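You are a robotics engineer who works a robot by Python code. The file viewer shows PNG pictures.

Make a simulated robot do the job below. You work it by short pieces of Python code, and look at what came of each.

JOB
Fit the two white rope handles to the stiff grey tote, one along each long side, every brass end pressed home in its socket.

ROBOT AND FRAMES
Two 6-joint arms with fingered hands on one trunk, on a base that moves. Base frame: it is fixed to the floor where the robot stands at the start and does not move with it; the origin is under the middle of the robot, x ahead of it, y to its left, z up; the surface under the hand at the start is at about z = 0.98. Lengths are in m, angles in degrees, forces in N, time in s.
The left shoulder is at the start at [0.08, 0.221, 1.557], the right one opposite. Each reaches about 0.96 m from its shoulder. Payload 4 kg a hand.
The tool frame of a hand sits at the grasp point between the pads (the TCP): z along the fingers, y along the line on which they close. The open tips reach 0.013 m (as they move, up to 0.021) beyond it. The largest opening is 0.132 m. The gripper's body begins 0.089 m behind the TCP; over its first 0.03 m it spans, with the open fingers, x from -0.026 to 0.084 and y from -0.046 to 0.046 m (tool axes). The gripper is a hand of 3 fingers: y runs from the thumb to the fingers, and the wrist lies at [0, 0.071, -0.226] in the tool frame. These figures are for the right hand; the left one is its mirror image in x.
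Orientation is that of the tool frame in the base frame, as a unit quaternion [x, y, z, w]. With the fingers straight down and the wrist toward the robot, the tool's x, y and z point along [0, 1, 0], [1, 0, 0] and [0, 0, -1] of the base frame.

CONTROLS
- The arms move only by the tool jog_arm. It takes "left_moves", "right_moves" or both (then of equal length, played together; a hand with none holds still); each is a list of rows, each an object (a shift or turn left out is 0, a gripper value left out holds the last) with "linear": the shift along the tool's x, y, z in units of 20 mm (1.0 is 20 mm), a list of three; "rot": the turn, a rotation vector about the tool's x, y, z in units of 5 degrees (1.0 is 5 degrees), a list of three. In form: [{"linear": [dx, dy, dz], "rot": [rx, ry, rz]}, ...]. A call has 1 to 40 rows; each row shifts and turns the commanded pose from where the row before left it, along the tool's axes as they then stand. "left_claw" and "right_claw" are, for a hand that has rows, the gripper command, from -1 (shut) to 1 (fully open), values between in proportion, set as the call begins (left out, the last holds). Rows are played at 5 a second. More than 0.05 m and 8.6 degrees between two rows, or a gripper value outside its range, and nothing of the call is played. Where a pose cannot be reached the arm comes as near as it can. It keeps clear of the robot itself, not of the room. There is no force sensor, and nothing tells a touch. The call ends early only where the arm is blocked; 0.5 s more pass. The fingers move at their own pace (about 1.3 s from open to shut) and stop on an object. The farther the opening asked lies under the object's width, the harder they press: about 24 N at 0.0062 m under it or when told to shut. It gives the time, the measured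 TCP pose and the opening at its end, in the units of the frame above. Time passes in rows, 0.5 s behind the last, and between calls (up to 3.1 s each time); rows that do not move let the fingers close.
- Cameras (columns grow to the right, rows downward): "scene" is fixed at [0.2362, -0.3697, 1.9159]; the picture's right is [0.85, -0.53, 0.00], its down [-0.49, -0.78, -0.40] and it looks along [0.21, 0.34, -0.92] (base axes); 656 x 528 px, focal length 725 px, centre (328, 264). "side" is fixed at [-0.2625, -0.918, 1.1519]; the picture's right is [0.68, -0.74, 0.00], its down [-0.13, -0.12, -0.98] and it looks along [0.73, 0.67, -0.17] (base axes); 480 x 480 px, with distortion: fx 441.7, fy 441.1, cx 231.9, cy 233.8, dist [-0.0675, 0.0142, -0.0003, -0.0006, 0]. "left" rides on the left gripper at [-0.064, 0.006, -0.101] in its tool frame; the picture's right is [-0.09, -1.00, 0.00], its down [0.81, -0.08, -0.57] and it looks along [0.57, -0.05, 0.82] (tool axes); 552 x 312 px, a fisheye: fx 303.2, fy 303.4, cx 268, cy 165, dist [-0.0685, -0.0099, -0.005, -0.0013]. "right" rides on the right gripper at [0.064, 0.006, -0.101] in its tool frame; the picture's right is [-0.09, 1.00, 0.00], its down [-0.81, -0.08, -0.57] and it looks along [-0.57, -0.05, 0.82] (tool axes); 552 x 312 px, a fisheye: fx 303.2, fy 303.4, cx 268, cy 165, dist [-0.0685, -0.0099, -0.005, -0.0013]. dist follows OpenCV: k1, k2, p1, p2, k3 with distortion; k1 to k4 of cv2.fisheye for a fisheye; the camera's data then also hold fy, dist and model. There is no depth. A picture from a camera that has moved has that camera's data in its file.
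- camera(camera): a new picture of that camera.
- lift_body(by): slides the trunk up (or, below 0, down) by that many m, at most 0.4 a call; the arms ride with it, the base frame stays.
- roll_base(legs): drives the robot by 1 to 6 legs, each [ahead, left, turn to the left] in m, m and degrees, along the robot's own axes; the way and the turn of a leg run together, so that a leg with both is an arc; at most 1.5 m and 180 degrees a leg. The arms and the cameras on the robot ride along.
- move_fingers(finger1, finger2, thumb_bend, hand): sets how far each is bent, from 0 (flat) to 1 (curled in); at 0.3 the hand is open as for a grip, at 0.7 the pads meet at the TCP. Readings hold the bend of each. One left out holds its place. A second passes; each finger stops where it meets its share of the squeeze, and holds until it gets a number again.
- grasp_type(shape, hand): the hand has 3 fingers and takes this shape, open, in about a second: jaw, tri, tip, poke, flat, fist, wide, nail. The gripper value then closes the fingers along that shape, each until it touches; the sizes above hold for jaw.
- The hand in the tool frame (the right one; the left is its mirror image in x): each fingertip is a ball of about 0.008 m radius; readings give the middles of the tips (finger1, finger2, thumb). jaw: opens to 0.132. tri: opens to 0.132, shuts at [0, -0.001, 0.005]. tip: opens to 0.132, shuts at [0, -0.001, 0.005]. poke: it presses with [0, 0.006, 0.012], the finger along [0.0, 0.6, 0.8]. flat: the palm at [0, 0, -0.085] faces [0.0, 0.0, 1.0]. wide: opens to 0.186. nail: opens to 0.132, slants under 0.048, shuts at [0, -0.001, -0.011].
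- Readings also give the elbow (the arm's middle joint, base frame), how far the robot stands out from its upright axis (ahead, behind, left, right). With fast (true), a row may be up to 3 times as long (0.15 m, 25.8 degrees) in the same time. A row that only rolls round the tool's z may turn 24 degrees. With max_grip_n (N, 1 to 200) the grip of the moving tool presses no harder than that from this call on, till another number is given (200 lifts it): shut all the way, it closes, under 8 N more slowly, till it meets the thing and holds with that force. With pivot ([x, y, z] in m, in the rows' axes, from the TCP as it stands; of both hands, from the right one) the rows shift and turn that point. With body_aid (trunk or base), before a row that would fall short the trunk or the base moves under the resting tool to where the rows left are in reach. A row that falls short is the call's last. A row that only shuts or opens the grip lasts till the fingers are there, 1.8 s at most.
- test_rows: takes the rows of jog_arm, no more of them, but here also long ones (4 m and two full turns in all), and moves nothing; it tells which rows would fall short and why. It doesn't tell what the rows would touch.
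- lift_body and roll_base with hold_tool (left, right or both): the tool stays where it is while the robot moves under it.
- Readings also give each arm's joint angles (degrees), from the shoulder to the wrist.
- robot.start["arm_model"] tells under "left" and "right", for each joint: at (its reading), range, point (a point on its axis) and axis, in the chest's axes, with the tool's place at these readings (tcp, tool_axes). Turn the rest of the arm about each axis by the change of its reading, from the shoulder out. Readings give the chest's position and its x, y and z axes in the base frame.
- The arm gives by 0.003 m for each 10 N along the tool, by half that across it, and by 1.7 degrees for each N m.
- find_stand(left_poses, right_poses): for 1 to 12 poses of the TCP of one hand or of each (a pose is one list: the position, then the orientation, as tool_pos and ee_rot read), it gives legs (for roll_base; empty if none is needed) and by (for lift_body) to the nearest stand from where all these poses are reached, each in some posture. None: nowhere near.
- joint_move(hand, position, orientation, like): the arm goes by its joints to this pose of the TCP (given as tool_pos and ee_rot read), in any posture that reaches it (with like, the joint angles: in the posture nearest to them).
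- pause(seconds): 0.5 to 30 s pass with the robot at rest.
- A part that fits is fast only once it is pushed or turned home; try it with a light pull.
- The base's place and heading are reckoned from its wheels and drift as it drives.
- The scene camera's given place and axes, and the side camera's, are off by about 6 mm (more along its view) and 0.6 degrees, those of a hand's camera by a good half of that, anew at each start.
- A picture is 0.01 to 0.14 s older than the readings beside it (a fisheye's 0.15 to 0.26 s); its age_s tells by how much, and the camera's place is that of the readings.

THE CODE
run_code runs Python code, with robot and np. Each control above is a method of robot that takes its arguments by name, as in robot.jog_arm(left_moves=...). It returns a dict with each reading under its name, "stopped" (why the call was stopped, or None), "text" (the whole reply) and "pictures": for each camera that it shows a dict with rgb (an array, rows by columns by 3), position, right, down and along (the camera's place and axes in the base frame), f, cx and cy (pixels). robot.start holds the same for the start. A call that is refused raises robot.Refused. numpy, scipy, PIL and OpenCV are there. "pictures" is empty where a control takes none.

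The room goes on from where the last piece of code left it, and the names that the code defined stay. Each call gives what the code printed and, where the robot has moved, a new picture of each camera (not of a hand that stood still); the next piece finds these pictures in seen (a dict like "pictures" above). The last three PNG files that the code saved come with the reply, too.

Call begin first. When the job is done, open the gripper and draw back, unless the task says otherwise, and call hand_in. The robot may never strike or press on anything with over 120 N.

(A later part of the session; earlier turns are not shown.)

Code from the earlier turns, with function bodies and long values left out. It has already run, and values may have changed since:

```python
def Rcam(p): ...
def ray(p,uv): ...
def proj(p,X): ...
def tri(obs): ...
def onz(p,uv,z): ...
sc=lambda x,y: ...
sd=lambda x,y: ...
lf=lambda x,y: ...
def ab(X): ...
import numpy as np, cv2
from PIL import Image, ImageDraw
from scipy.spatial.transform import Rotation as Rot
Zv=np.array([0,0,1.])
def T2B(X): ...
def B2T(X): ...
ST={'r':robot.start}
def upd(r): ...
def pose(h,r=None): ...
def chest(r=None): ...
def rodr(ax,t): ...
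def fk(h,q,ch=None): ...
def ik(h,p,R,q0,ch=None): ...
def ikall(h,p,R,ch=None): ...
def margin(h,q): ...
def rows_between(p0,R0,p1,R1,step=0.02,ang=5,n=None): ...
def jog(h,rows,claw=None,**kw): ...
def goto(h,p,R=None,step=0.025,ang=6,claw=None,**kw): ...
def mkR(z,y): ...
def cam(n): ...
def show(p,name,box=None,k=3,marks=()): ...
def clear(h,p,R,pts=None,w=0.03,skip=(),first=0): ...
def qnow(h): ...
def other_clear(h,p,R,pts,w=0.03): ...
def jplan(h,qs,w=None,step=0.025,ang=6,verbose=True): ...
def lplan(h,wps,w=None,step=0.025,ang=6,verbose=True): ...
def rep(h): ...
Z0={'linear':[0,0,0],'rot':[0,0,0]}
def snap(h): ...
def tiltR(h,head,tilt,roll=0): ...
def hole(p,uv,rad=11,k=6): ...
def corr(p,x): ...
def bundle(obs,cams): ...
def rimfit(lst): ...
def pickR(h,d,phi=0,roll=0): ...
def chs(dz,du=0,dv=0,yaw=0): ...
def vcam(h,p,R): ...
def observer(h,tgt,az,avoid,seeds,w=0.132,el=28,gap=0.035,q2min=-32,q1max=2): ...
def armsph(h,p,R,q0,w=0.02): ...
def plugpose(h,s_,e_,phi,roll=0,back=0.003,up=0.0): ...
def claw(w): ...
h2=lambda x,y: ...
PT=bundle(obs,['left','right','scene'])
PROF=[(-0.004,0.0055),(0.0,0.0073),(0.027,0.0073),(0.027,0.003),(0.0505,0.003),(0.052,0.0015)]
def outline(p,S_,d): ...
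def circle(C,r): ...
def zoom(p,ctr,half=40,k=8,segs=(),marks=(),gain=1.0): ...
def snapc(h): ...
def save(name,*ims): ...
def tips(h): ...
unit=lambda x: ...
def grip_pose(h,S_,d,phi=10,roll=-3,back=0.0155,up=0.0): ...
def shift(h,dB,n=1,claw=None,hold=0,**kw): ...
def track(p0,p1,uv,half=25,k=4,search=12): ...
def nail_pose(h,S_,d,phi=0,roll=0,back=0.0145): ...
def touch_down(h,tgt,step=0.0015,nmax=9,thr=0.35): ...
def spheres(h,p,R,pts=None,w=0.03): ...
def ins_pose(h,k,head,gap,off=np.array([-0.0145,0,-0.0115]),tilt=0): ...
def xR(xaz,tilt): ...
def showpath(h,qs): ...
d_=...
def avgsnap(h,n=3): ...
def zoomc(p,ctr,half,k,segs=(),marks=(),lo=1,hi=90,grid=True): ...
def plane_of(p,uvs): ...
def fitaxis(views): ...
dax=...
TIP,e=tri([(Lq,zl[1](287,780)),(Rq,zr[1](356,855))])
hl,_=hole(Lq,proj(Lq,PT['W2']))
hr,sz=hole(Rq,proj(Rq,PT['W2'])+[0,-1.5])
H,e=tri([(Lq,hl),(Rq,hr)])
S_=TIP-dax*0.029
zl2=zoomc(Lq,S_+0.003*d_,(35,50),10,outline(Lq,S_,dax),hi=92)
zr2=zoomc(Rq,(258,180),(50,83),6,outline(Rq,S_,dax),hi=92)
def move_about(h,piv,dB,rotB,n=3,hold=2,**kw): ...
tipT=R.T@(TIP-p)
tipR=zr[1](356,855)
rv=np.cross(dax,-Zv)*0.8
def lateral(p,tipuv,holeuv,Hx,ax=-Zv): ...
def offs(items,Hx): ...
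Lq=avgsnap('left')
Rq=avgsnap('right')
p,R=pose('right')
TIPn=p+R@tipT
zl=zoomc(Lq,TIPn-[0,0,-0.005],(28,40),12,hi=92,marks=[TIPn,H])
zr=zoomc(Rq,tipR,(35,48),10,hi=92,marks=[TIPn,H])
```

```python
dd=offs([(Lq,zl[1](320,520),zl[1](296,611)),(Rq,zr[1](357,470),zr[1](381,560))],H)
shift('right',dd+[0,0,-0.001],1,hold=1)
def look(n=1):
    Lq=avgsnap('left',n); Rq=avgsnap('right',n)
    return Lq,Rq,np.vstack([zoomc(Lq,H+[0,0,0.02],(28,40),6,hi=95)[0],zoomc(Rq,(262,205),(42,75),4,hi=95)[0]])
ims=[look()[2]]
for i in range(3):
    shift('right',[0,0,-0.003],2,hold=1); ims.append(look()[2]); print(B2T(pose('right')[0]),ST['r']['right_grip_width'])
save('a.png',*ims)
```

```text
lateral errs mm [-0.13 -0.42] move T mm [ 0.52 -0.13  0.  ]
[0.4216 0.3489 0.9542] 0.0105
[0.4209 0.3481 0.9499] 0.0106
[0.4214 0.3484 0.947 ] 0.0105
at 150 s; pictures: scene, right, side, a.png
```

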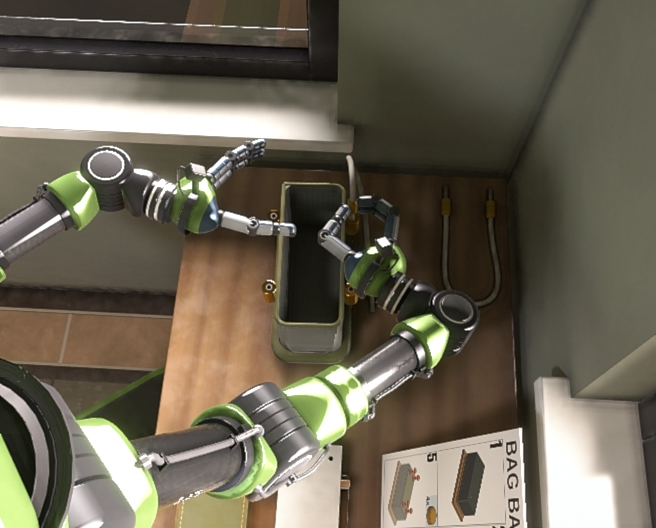

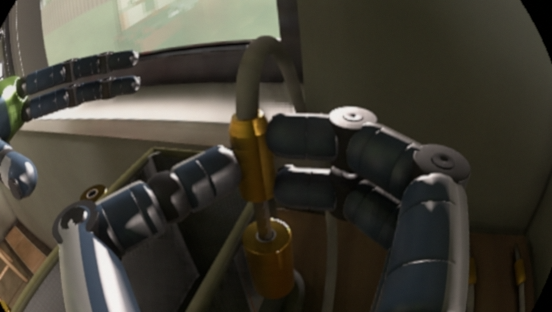

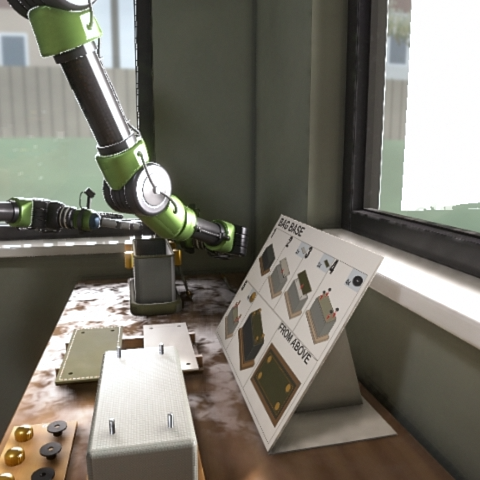

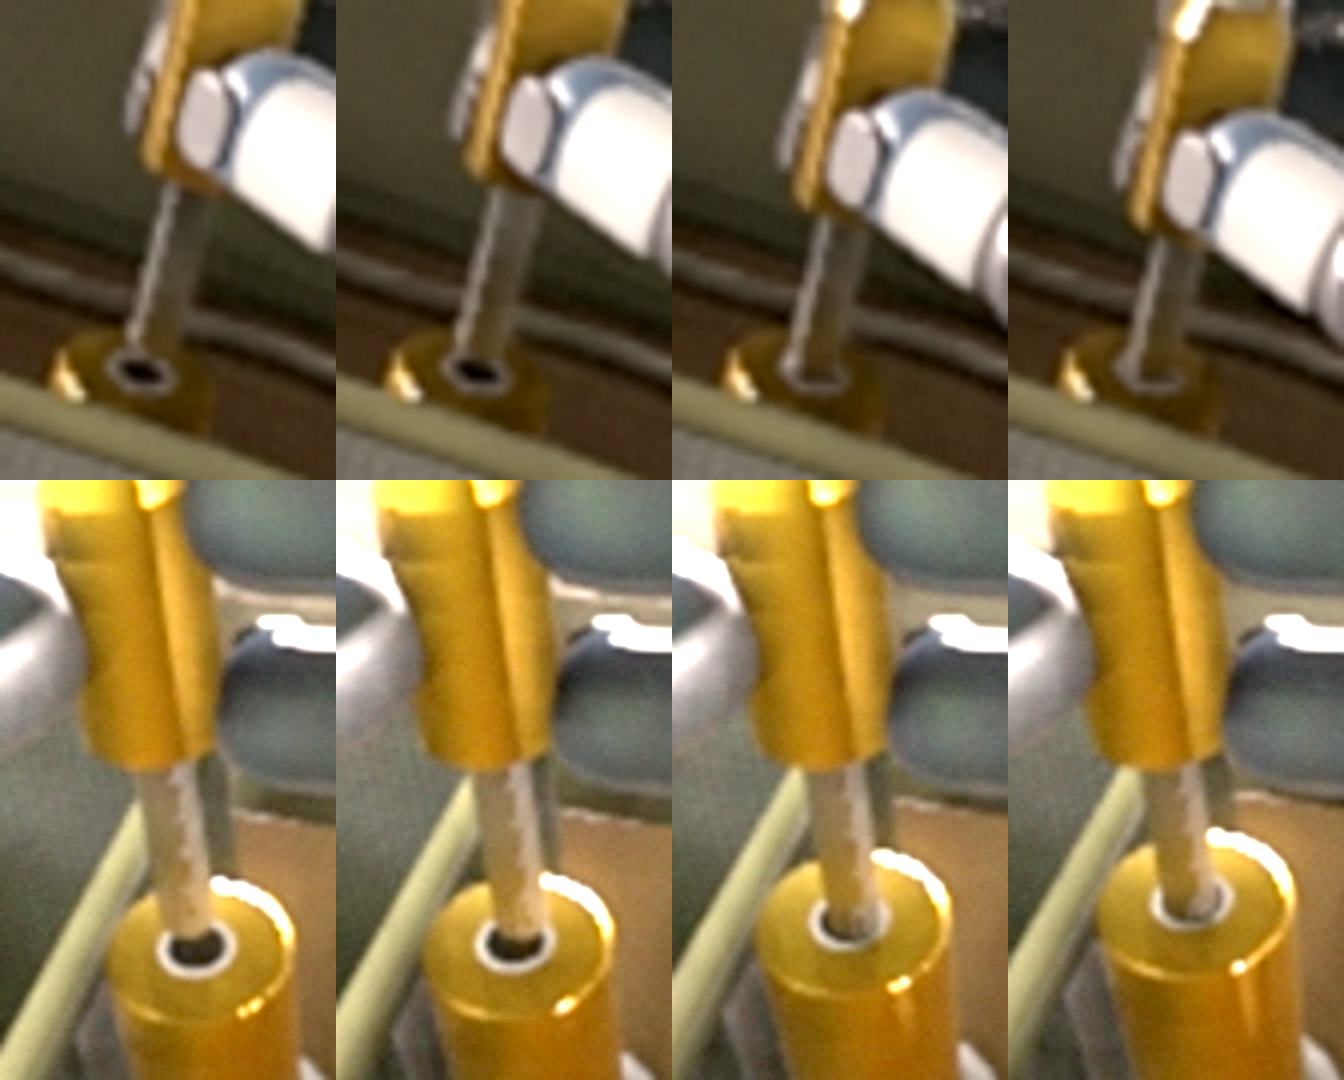

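```python
p,R=pose('right')
for dz in (0,0.01,0.015,0.02,0.024): print(dz,clear('right',p-[0,0,dz],R,None,w=0.012,first=12),clear('right',p-[0,0,dz],R,None,w=0.012,first=8),clear('right',p-[0,0,dz],R,None,w=0.012))
ims=[]
for i in range(3):
    shift('right',[0,0,-0.004],2,hold=1); Lq,Rq,im=look(); ims.append(im); print(B2T(pose('right')[0]),ST['r']['right_grip_width'],ST['r']['right_fingertips'])
save('a.png',*ims); show(Lq,'b.png',k=3)
```

```text
0 (0.0087, 'sW1', 12) (0.0087, 'sW1', 12) (0.0087, 'sW1', 12)
0.01 (-0.0005, 'sW1', 12) (-0.0005, 'sW1', 12) (-0.0005, 'sW1', 12)
0.015 (-0.0048, 'sW1', 12) (-0.0048, 'sW1', 12) (-0.0048, 'sW1', 12)
0.02 (-0.0087, 'sW1', 12) (-0.0087, 'sW1', 12) (-0.0087, 'sW1', 12)
0.024 (-0.0115, 'sW1', 12) (-0.0115, 'sW1', 12) (-0.0115, 'sW1', 12)
[0.4198 0.3482 0.943 ] 0.0105 [[0.0118, 0.0117, -0.0114], [-0.012, 0.012, -0.0105], [0.0002, -0.0136, -0.0131]]
[0.4206 0.3488 0.9412] 0.0106 [[0.0118, 0.0117, -0.0114], [-0.012, 0.012, -0.0105], [0.0002, -0.0136, -0.0131]]
[0.4196 0.349  0.9369] 0.0106 [[0.0118, 0.0117, -0.0114], [-0.012, 0.012, -0.0105], [0.0002, -0.0136, -0.0131]]
at 152 s; pictures: scene, right, side, a.png, b.png
```

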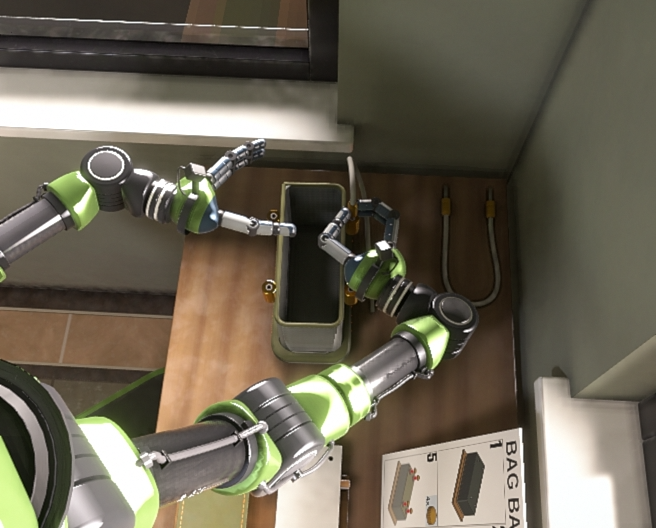

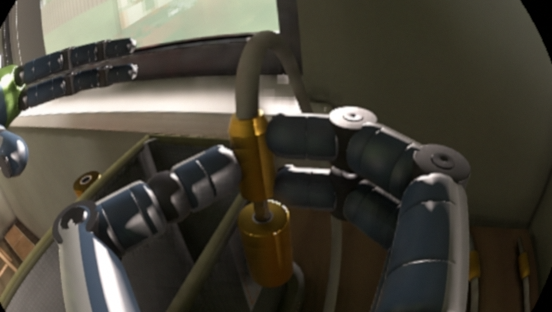

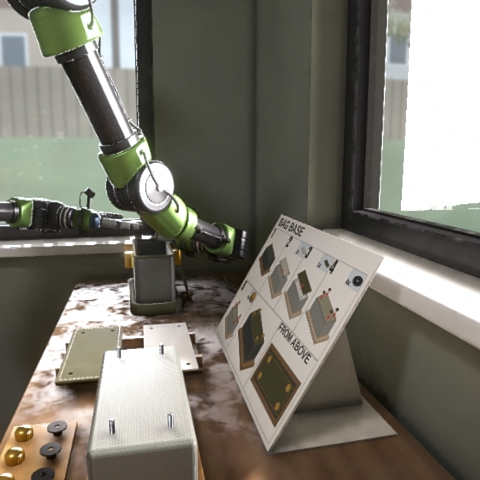

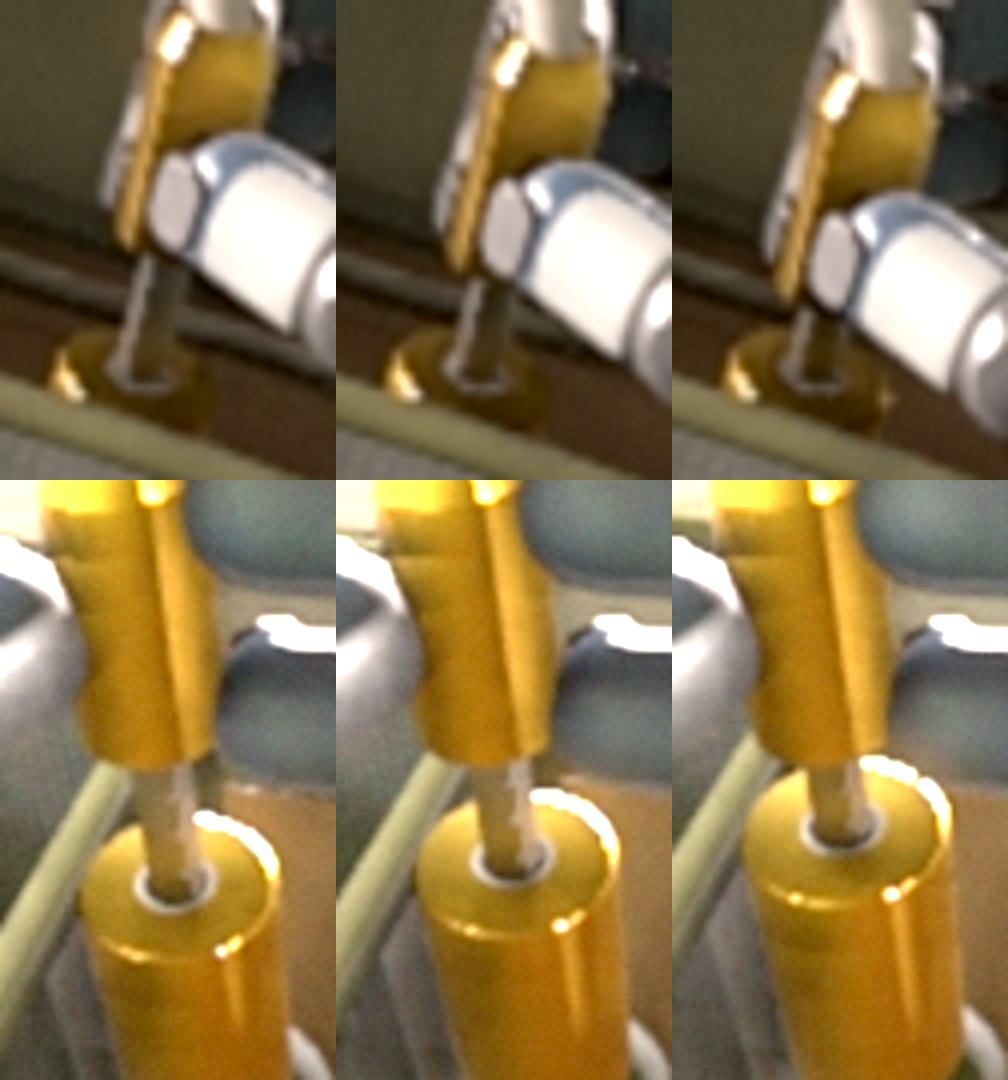

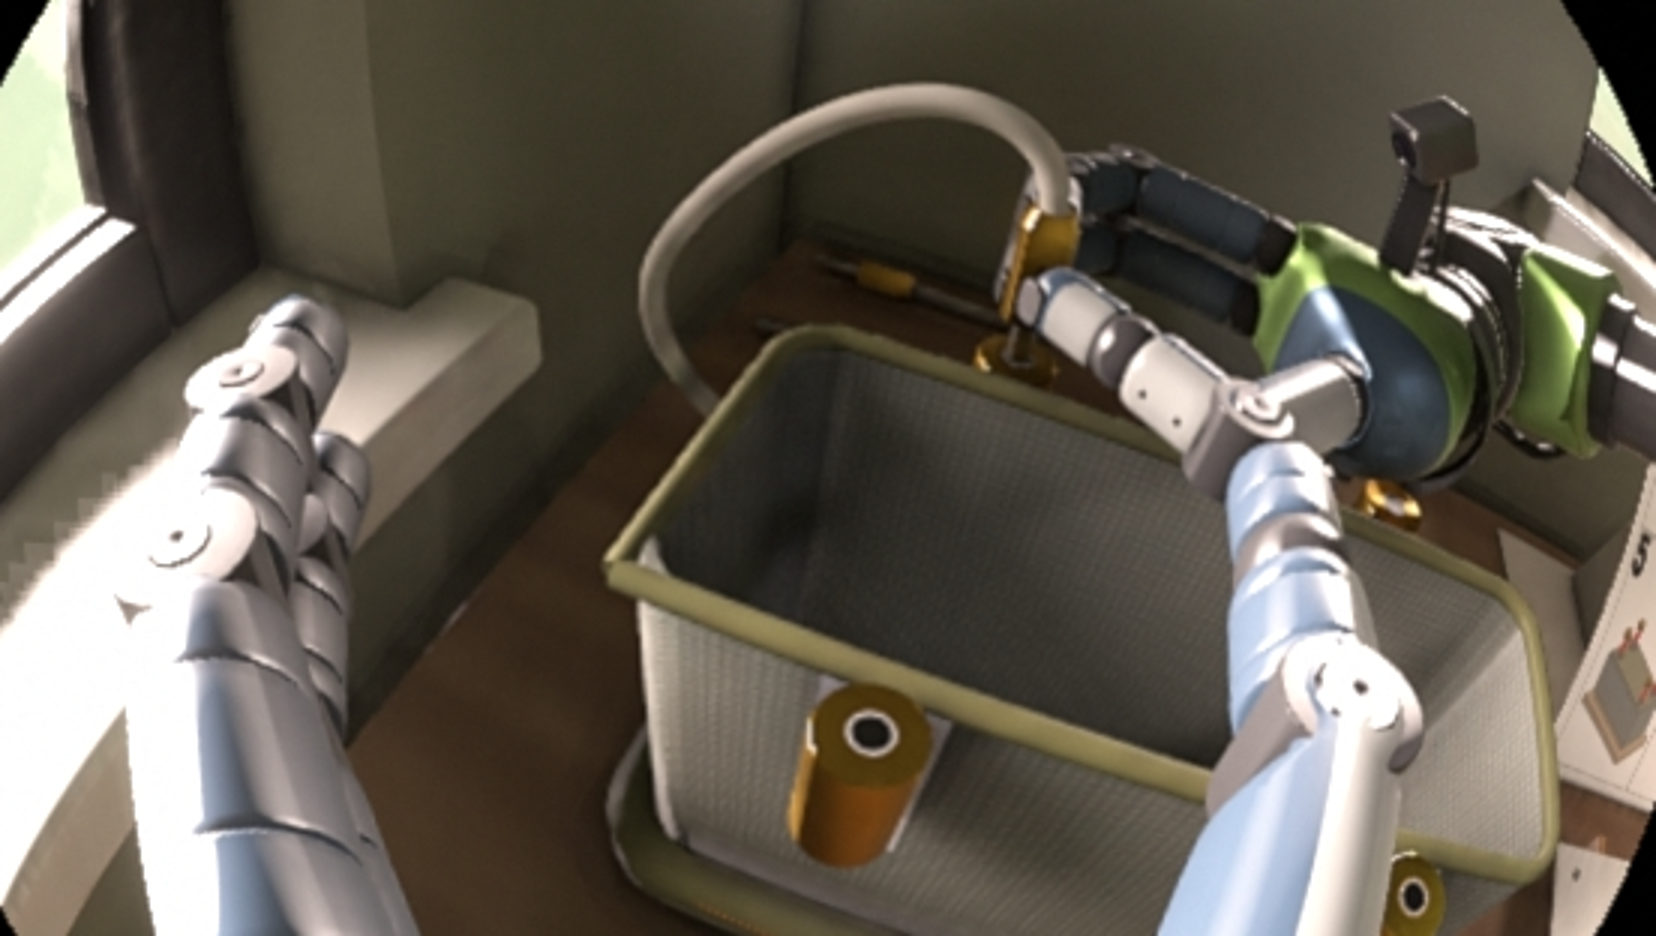

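```python
r=jog('right',[Z0]*4,claw=claw(0.021)); print(r['right_grip_width'],r['right_fingertips'])
upd(robot.pause(seconds=0.7))
Lq,Rq,im=look(2)
Sf=H+[0,0,0.012]
zl=zoomc(Lq,H+[0,0,0.02],(28,40),12,outline(Lq,Sf,-Zv),hi=95); zr=zoomc(Rq,(262,180),(55,80),6,outline(Rq,Sf,-Zv),hi=95)
save('a.png',zl[0],zr[0])
```

```text
0.0197 [[0.0122, 0.0182, -0.0105], [-0.012, 0.0174, -0.009], [0.0005, -0.0188, -0.0125]]
at 155 s; pictures: scene, right, side, a.png
```

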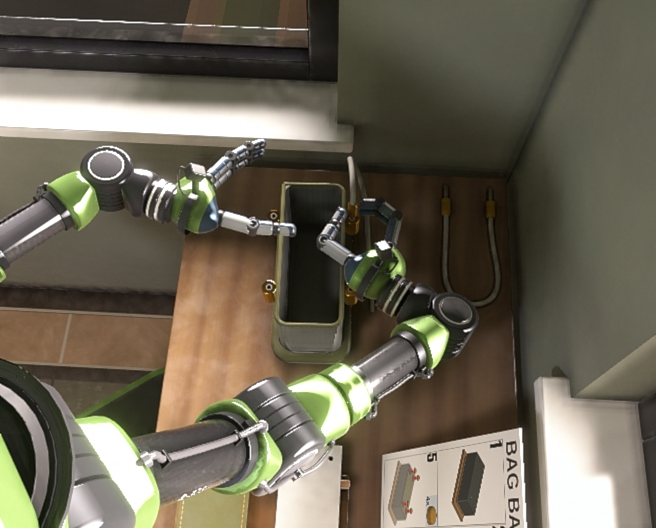

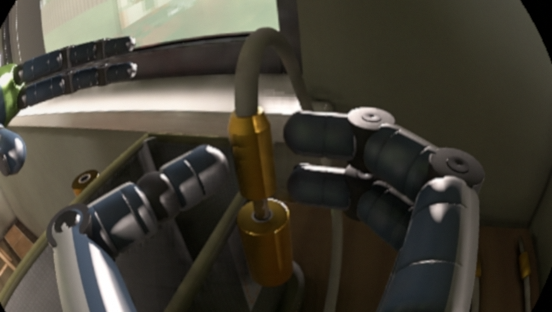

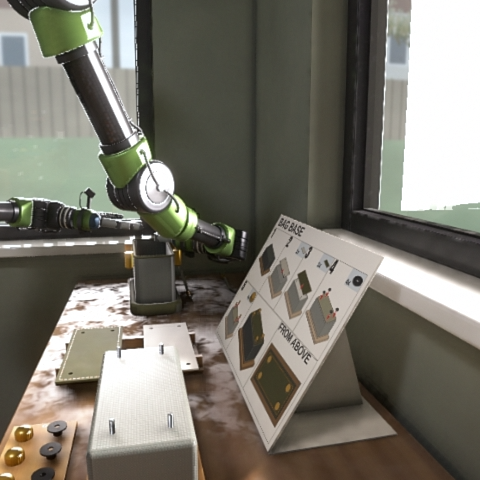

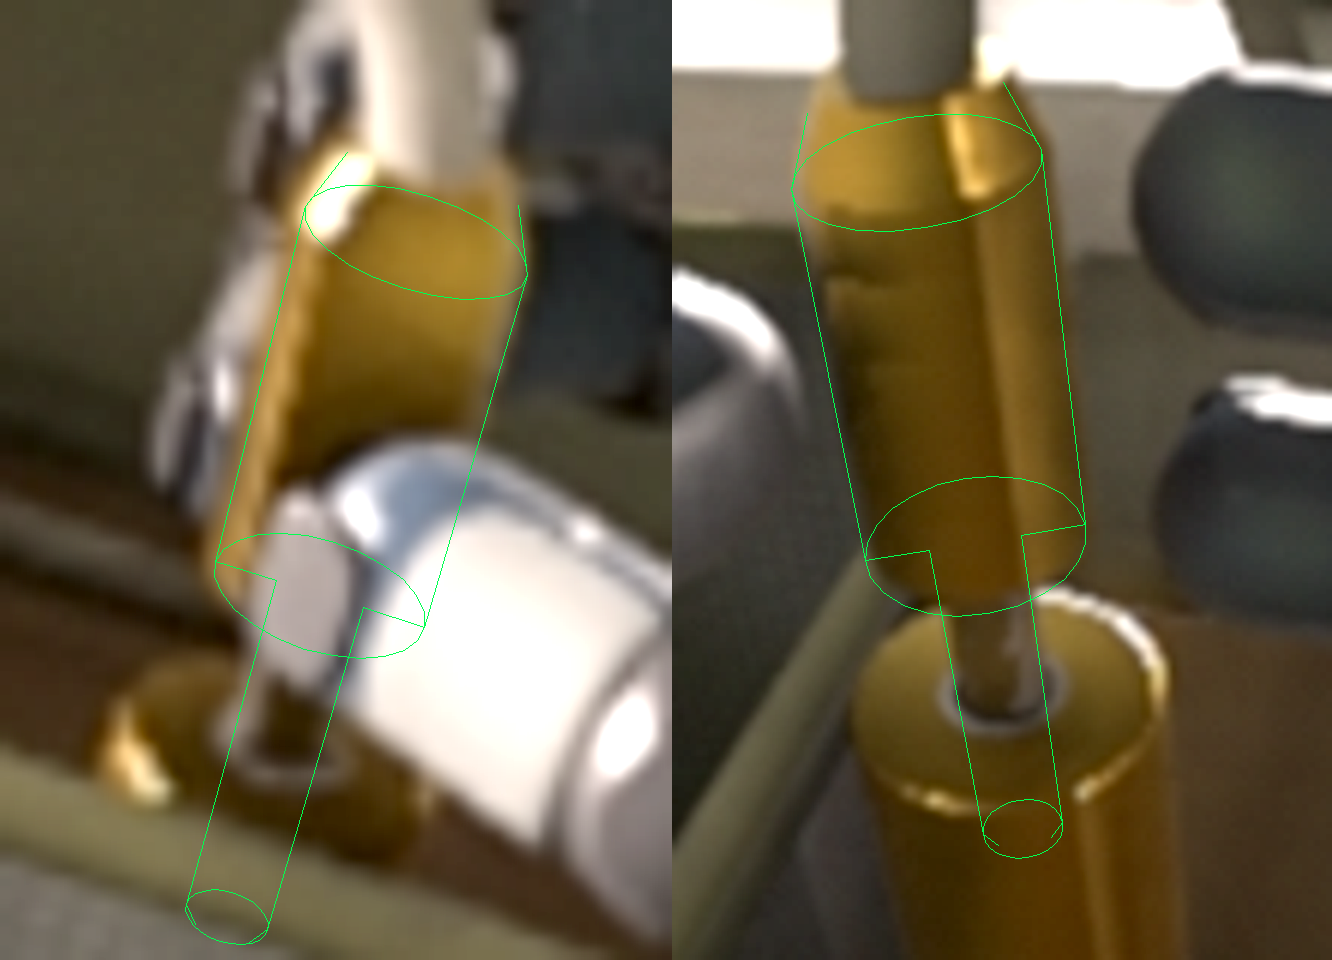

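```python
p,R=pose('right'); piv=p+R@np.array([0,-0.0005,-0.0105])
ysign=R[:,1]; rv=-ysign*np.radians(11.6)
if (Rot.from_rotvec(rv).as_matrix()@R)[2,2]>0: rv=-rv
move_about('right',piv,np.array([0,0,0.006])+0.001*R[:,2],rv,n=5,hold=2); rep('right')
ims=[look()[2]]
r=jog('right',[Z0]*4,claw=-1,max_grip_n=6); print(r['right_grip_width'],r['right_fingertips'])
r=jog('right',[Z0]*4,claw=-1,max_grip_n=20); print(r['right_grip_width'],r['right_fingertips'])
ims.append(look()[2])
p,R=pose('right')
for dz in (0,0.014): print(dz,clear('right',p-[0,0,dz],R,None,w=0.012,first=12),clear('right',p-[0,0,dz],R,None,w=0.012))
for i in range(3):
    shift('right',[0,0,-0.003],2,hold=1); Lq,Rq,im=look(); ims.append(im); print(B2T(pose('right')[0]),ST['r']['right_grip_width'],ST['r']['right_fingertips'])
save('a.png',*ims)
```

```text
right T [0.4217 0.3481 0.939 ] z [-0.306  0.937 -0.167] y [ 0.951  0.308 -0.012] q [-5.9, 17.2, 0.0, 61.1, 78.9, -107.3, -7.9] w 0.0197 t 156.2
  ! right joints allow a turn about the tool's z of: [170.0, -170.0]
0.0113 [[0.0121, 0.014, -0.0108], [-0.0117, 0.0138, -0.011], [-0.0002, -0.0135, -0.0124]]
0.0112 [[0.0122, 0.0136, -0.0114], [-0.0119, 0.0124, -0.0114], [0.0003, -0.0132, -0.0134]]
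0 (0.0212, 'sW1', 12) (0.0119, 'sW2', 4)
0.014 (0.008, 'sW1', 12) (-0.0001, 'sW2', 4)
[0.4204 0.3504 0.9375] 0.0112 [[0.0122, 0.0136, -0.0114], [-0.0119, 0.0124, -0.0114], [0.0003, -0.0132, -0.0134]]
[0.4199 0.3491 0.9368] 0.0112 [[0.0122, 0.0136, -0.0114], [-0.0119, 0.0124, -0.0114], [0.0003, -0.0132, -0.0134]]
[0.4197 0.35   0.9356] 0.0109 [[0.0122, 0.0136, -0.0114], [-0.0119, 0.0124, -0.0114], [0.0003, -0.0132, -0.0134]]
at 161 s; pictures: scene, right, side, a.png
```

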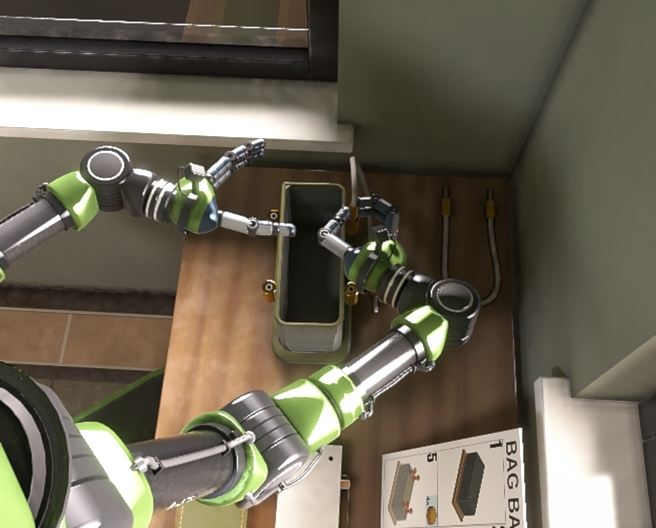

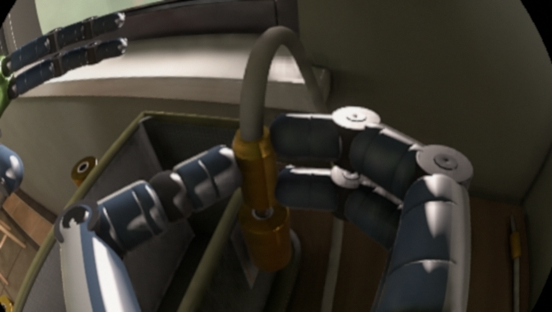

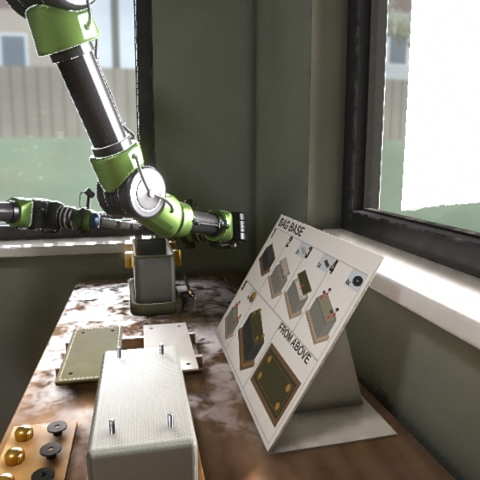

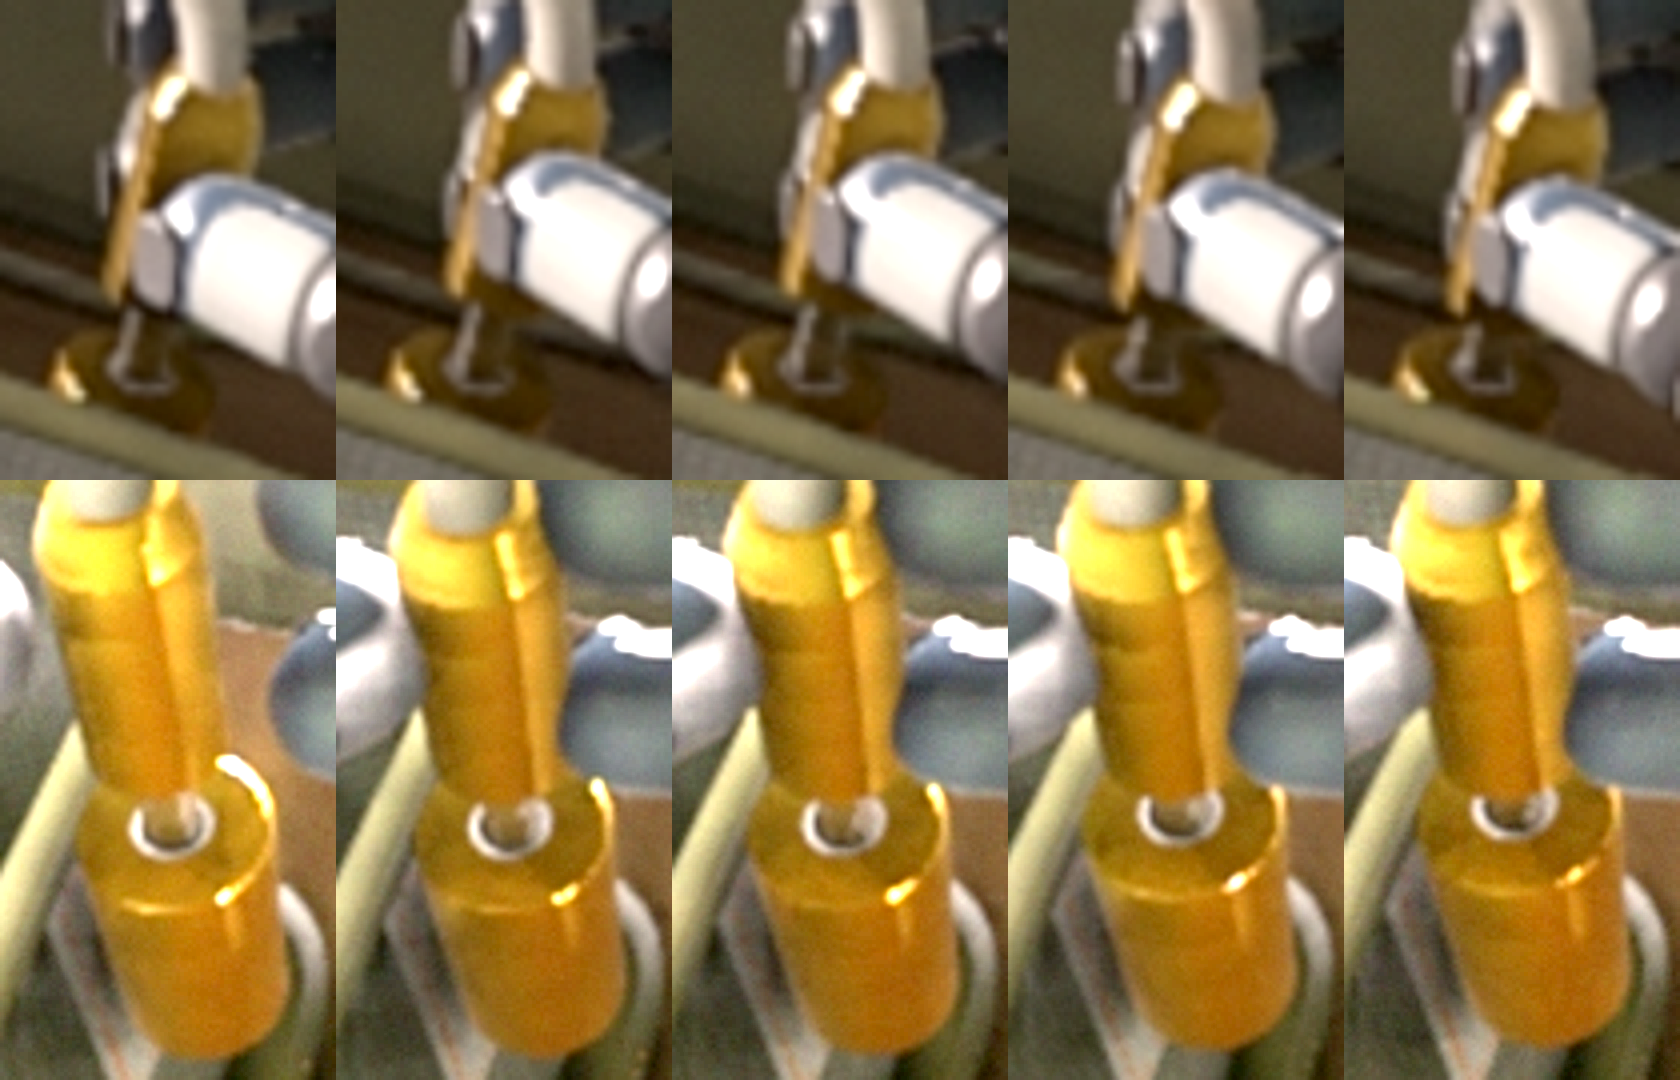

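```python
rep('right'); print(ST['r']['chest position'])
ims=[]
for i in range(3):
    shift('right',[0,0,-0.003],2,hold=1); Lq,Rq,im=look(); ims.append(im); print(B2T(pose('right')[0]),B2T(pose('right')[1][:,2]),ST['r']['right_grip_width'],ST['r']['right_fingertips'],ST['r']['right_joint angles'])
save('a.png',*ims)
```

```text
right T [0.4197 0.35   0.9356] z [-0.306  0.938 -0.162] y [ 0.951  0.309 -0.007] q [-5.9, 17.8, 0.0, 59.4, 78.6, -107.0, -9.4] w 0.0109 t 161.1
  ! right joints allow a turn about the tool's z of: [170.0, -160.0]
[0.0002, -0.0009, 1.4304]
[0.4209 0.3489 0.9321] [-0.3056  0.9383 -0.1617] 0.0109 [[0.0122, 0.0136, -0.0114], [-0.0119, 0.0124, -0.0114], [0.0003, -0.0132, -0.0134]] [-5.9, 18.0, 0.0, 58.6, 78.3, -106.9, -10.0]
[0.4217 0.3497 0.9299] [-0.3067  0.9381 -0.1612] 0.0108 [[0.0122, 0.0136, -0.0114], [-0.0119, 0.0124, -0.0114], [0.0003, -0.0132, -0.0134]] [-5.9, 18.1, 0.0, 57.8, 78.2, -106.8, -10.5]
[0.4207 0.3497 0.9248] [-0.3056  0.9383 -0.1617] 0.0108 [[0.0122, 0.0136, -0.0114], [-0.0119, 0.0124, -0.0114], [0.0003, -0.0132, -0.0134]] [-5.9, 18.5, 0.0, 56.5, 77.9, -106.7, -11.5]
at 164 s; pictures: scene, right, side, a.png
```

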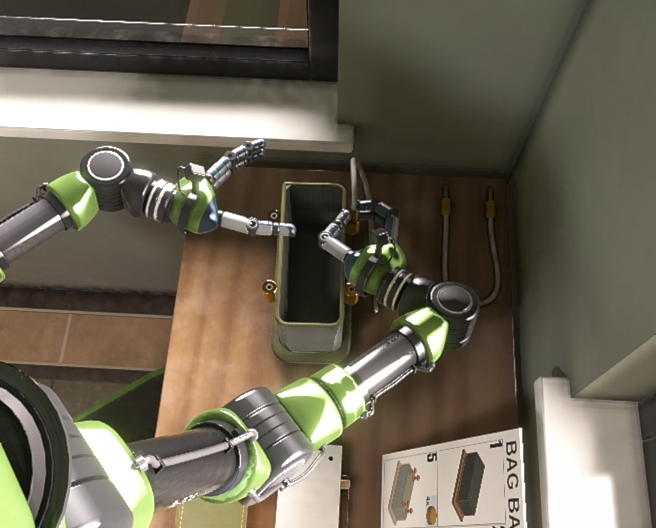

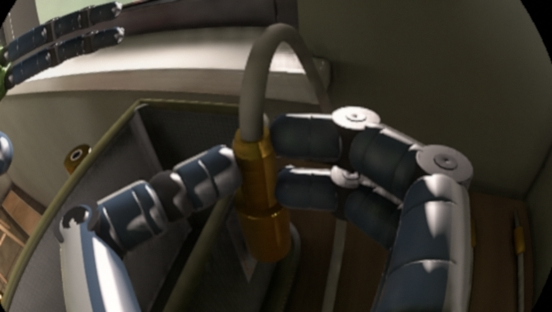

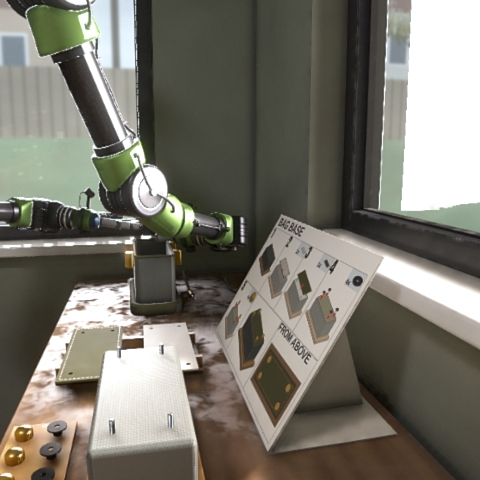

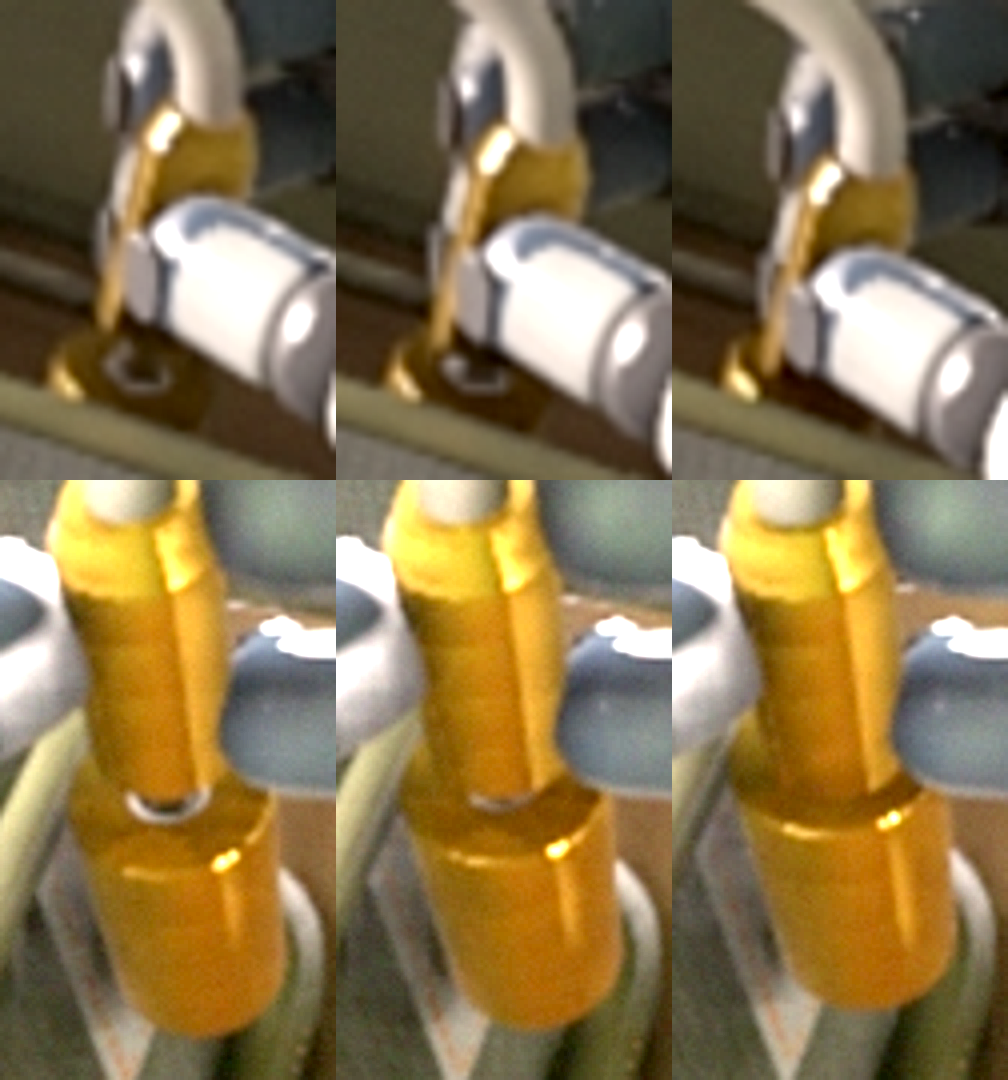

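```python
ims=[im]; La=Lq
def capuv(Lq): return proj(Lq,H+[0,0,0.033])
shift('right',[0,0,-0.002],2,hold=1); Lq,Rq,im=look(2); ims.append(im); print('press',B2T(pose('right')[0]),track(La,Lq,capuv(La),half=8),ST['r']['right_fingertips'])
shift('right',[0,0,0.005],3,hold=1); Lq,Rq,im=look(2); ims.append(im); print('neutral',B2T(pose('right')[0]),track(La,Lq,capuv(La),half=8),ST['r']['right_fingertips'])
shift('right',[0,0,0.0015],2,hold=1); Lq,Rq,im=look(2); ims.append(im); print('pull',B2T(pose('right')[0]),track(La,Lq,capuv(La),half=8),ST['r']['right_fingertips'])
save('a.png',*ims)
```

```text
press [0.4205 0.3501 0.9245] (array([-0.25,  0.5 ]), 0.979) [[0.0115, 0.0133, -0.0118], [-0.012, 0.0119, -0.0117], [0.0003, -0.0132, -0.0134]]
neutral [0.4204 0.3497 0.9249] (array([0.25, 0.5 ]), 0.978) [[0.0115, 0.0133, -0.0118], [-0.012, 0.0119, -0.0117], [-0.0001, -0.0143, -0.0131]]
pull [0.4203 0.3496 0.925 ] (array([0.5 , 0.75]), 0.979) [[0.0115, 0.0133, -0.0118], [-0.012, 0.0119, -0.0117], [0.0008, -0.0127, -0.0131]]
at 166 s; pictures: scene, side, a.png
```

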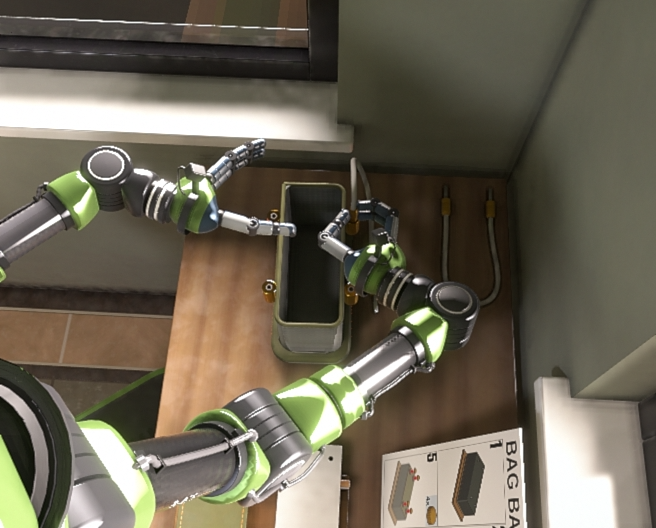

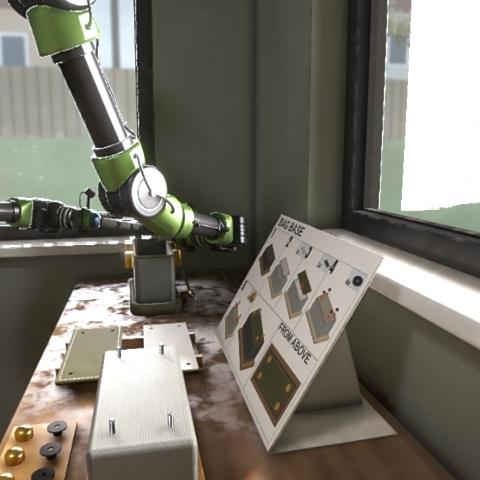

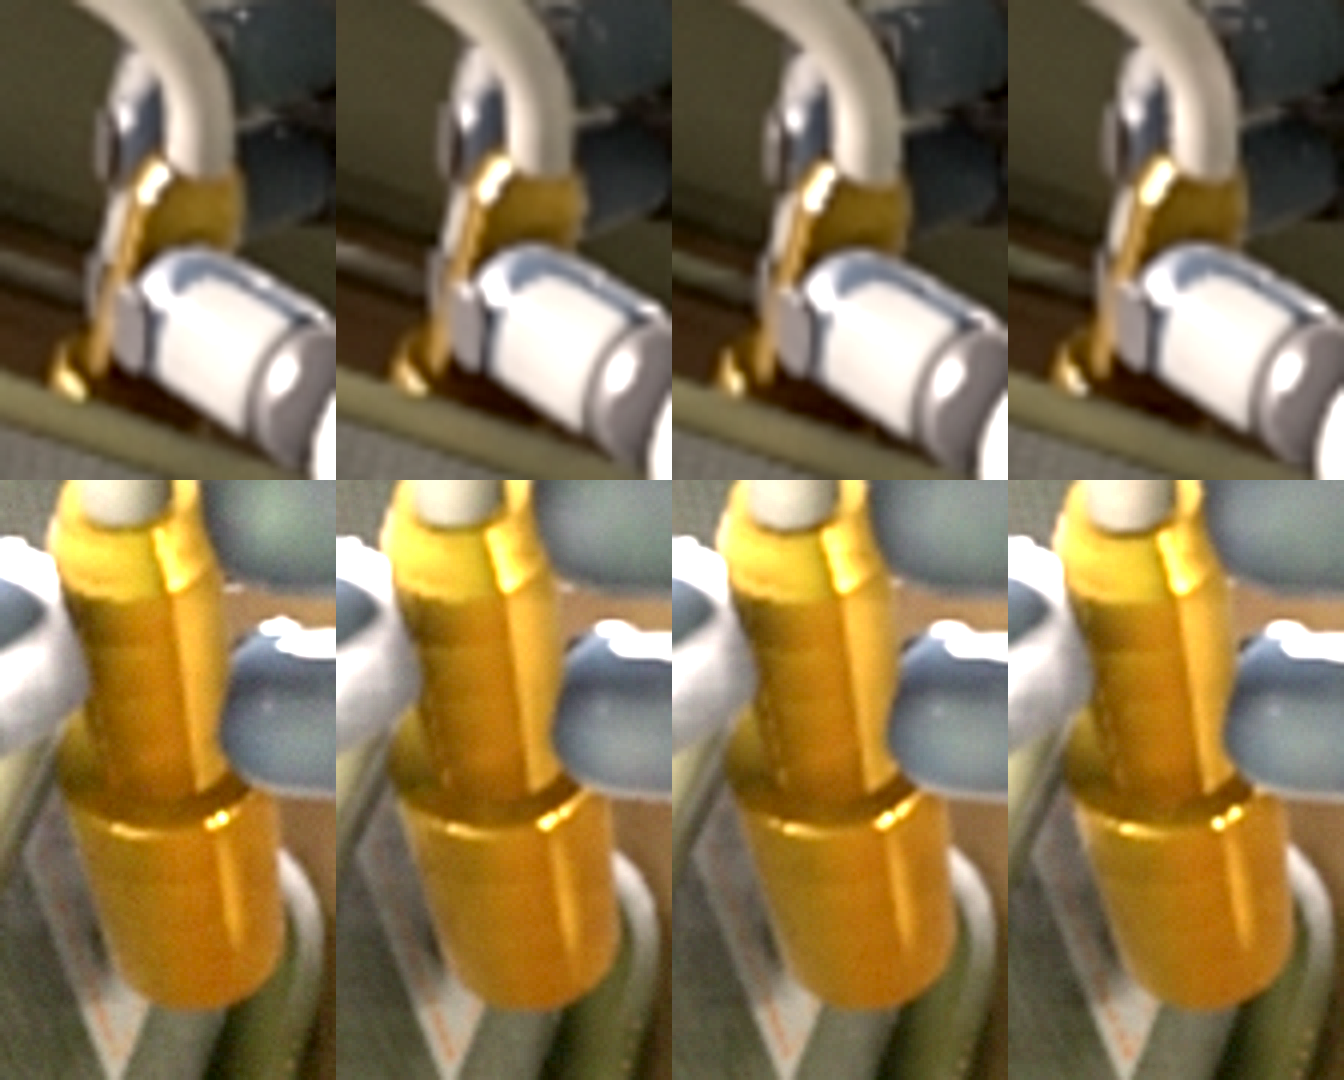

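```python
r=jog('right',[Z0]*3,claw=-1,max_grip_n=2); print(r['right_grip_width'])
shift('right',[0,0,0.004],3,hold=1); Lq,Rq,im=look(2); print('pull',B2T(pose('right')[0]),track(La,Lq,capuv(La),half=8),ST['r']['right_grip_width'])
r=jog('right',[Z0]*4,claw=claw(0.034)); print(r['right_grip_width'])
p,R=pose('right'); shift('right',-0.035*R[:,2]+np.array([0,0,0.015]),4,hold=3); rep('right')
Lq=avgsnap('left',2); Rq=avgsnap('right',2)
save('a.png',im,zoomc(Lq,H+[0,0,0.015],(28,40),12,hi=97)[0],zoomc(Rq,H+[0,0,0.01],(45,60),8,hi=97)[0])
```

```text
0.0117
pull [0.4207 0.3487 0.9287] (array([-0.25,  1.  ]), 0.981) 0.0112
0.0344
right T [0.4321 0.3153 0.9509] z [-0.306  0.937 -0.168] y [ 0.951  0.308 -0.012] q [-1.7, 14.3, 0.0, 67.2, 79.0, -111.9, -5.4] w 0.0344 t 171.4
  ! right joints allow a turn about the tool's z of: [170.0, -170.0]
at 171 s; pictures: scene, right, side, a.png
```

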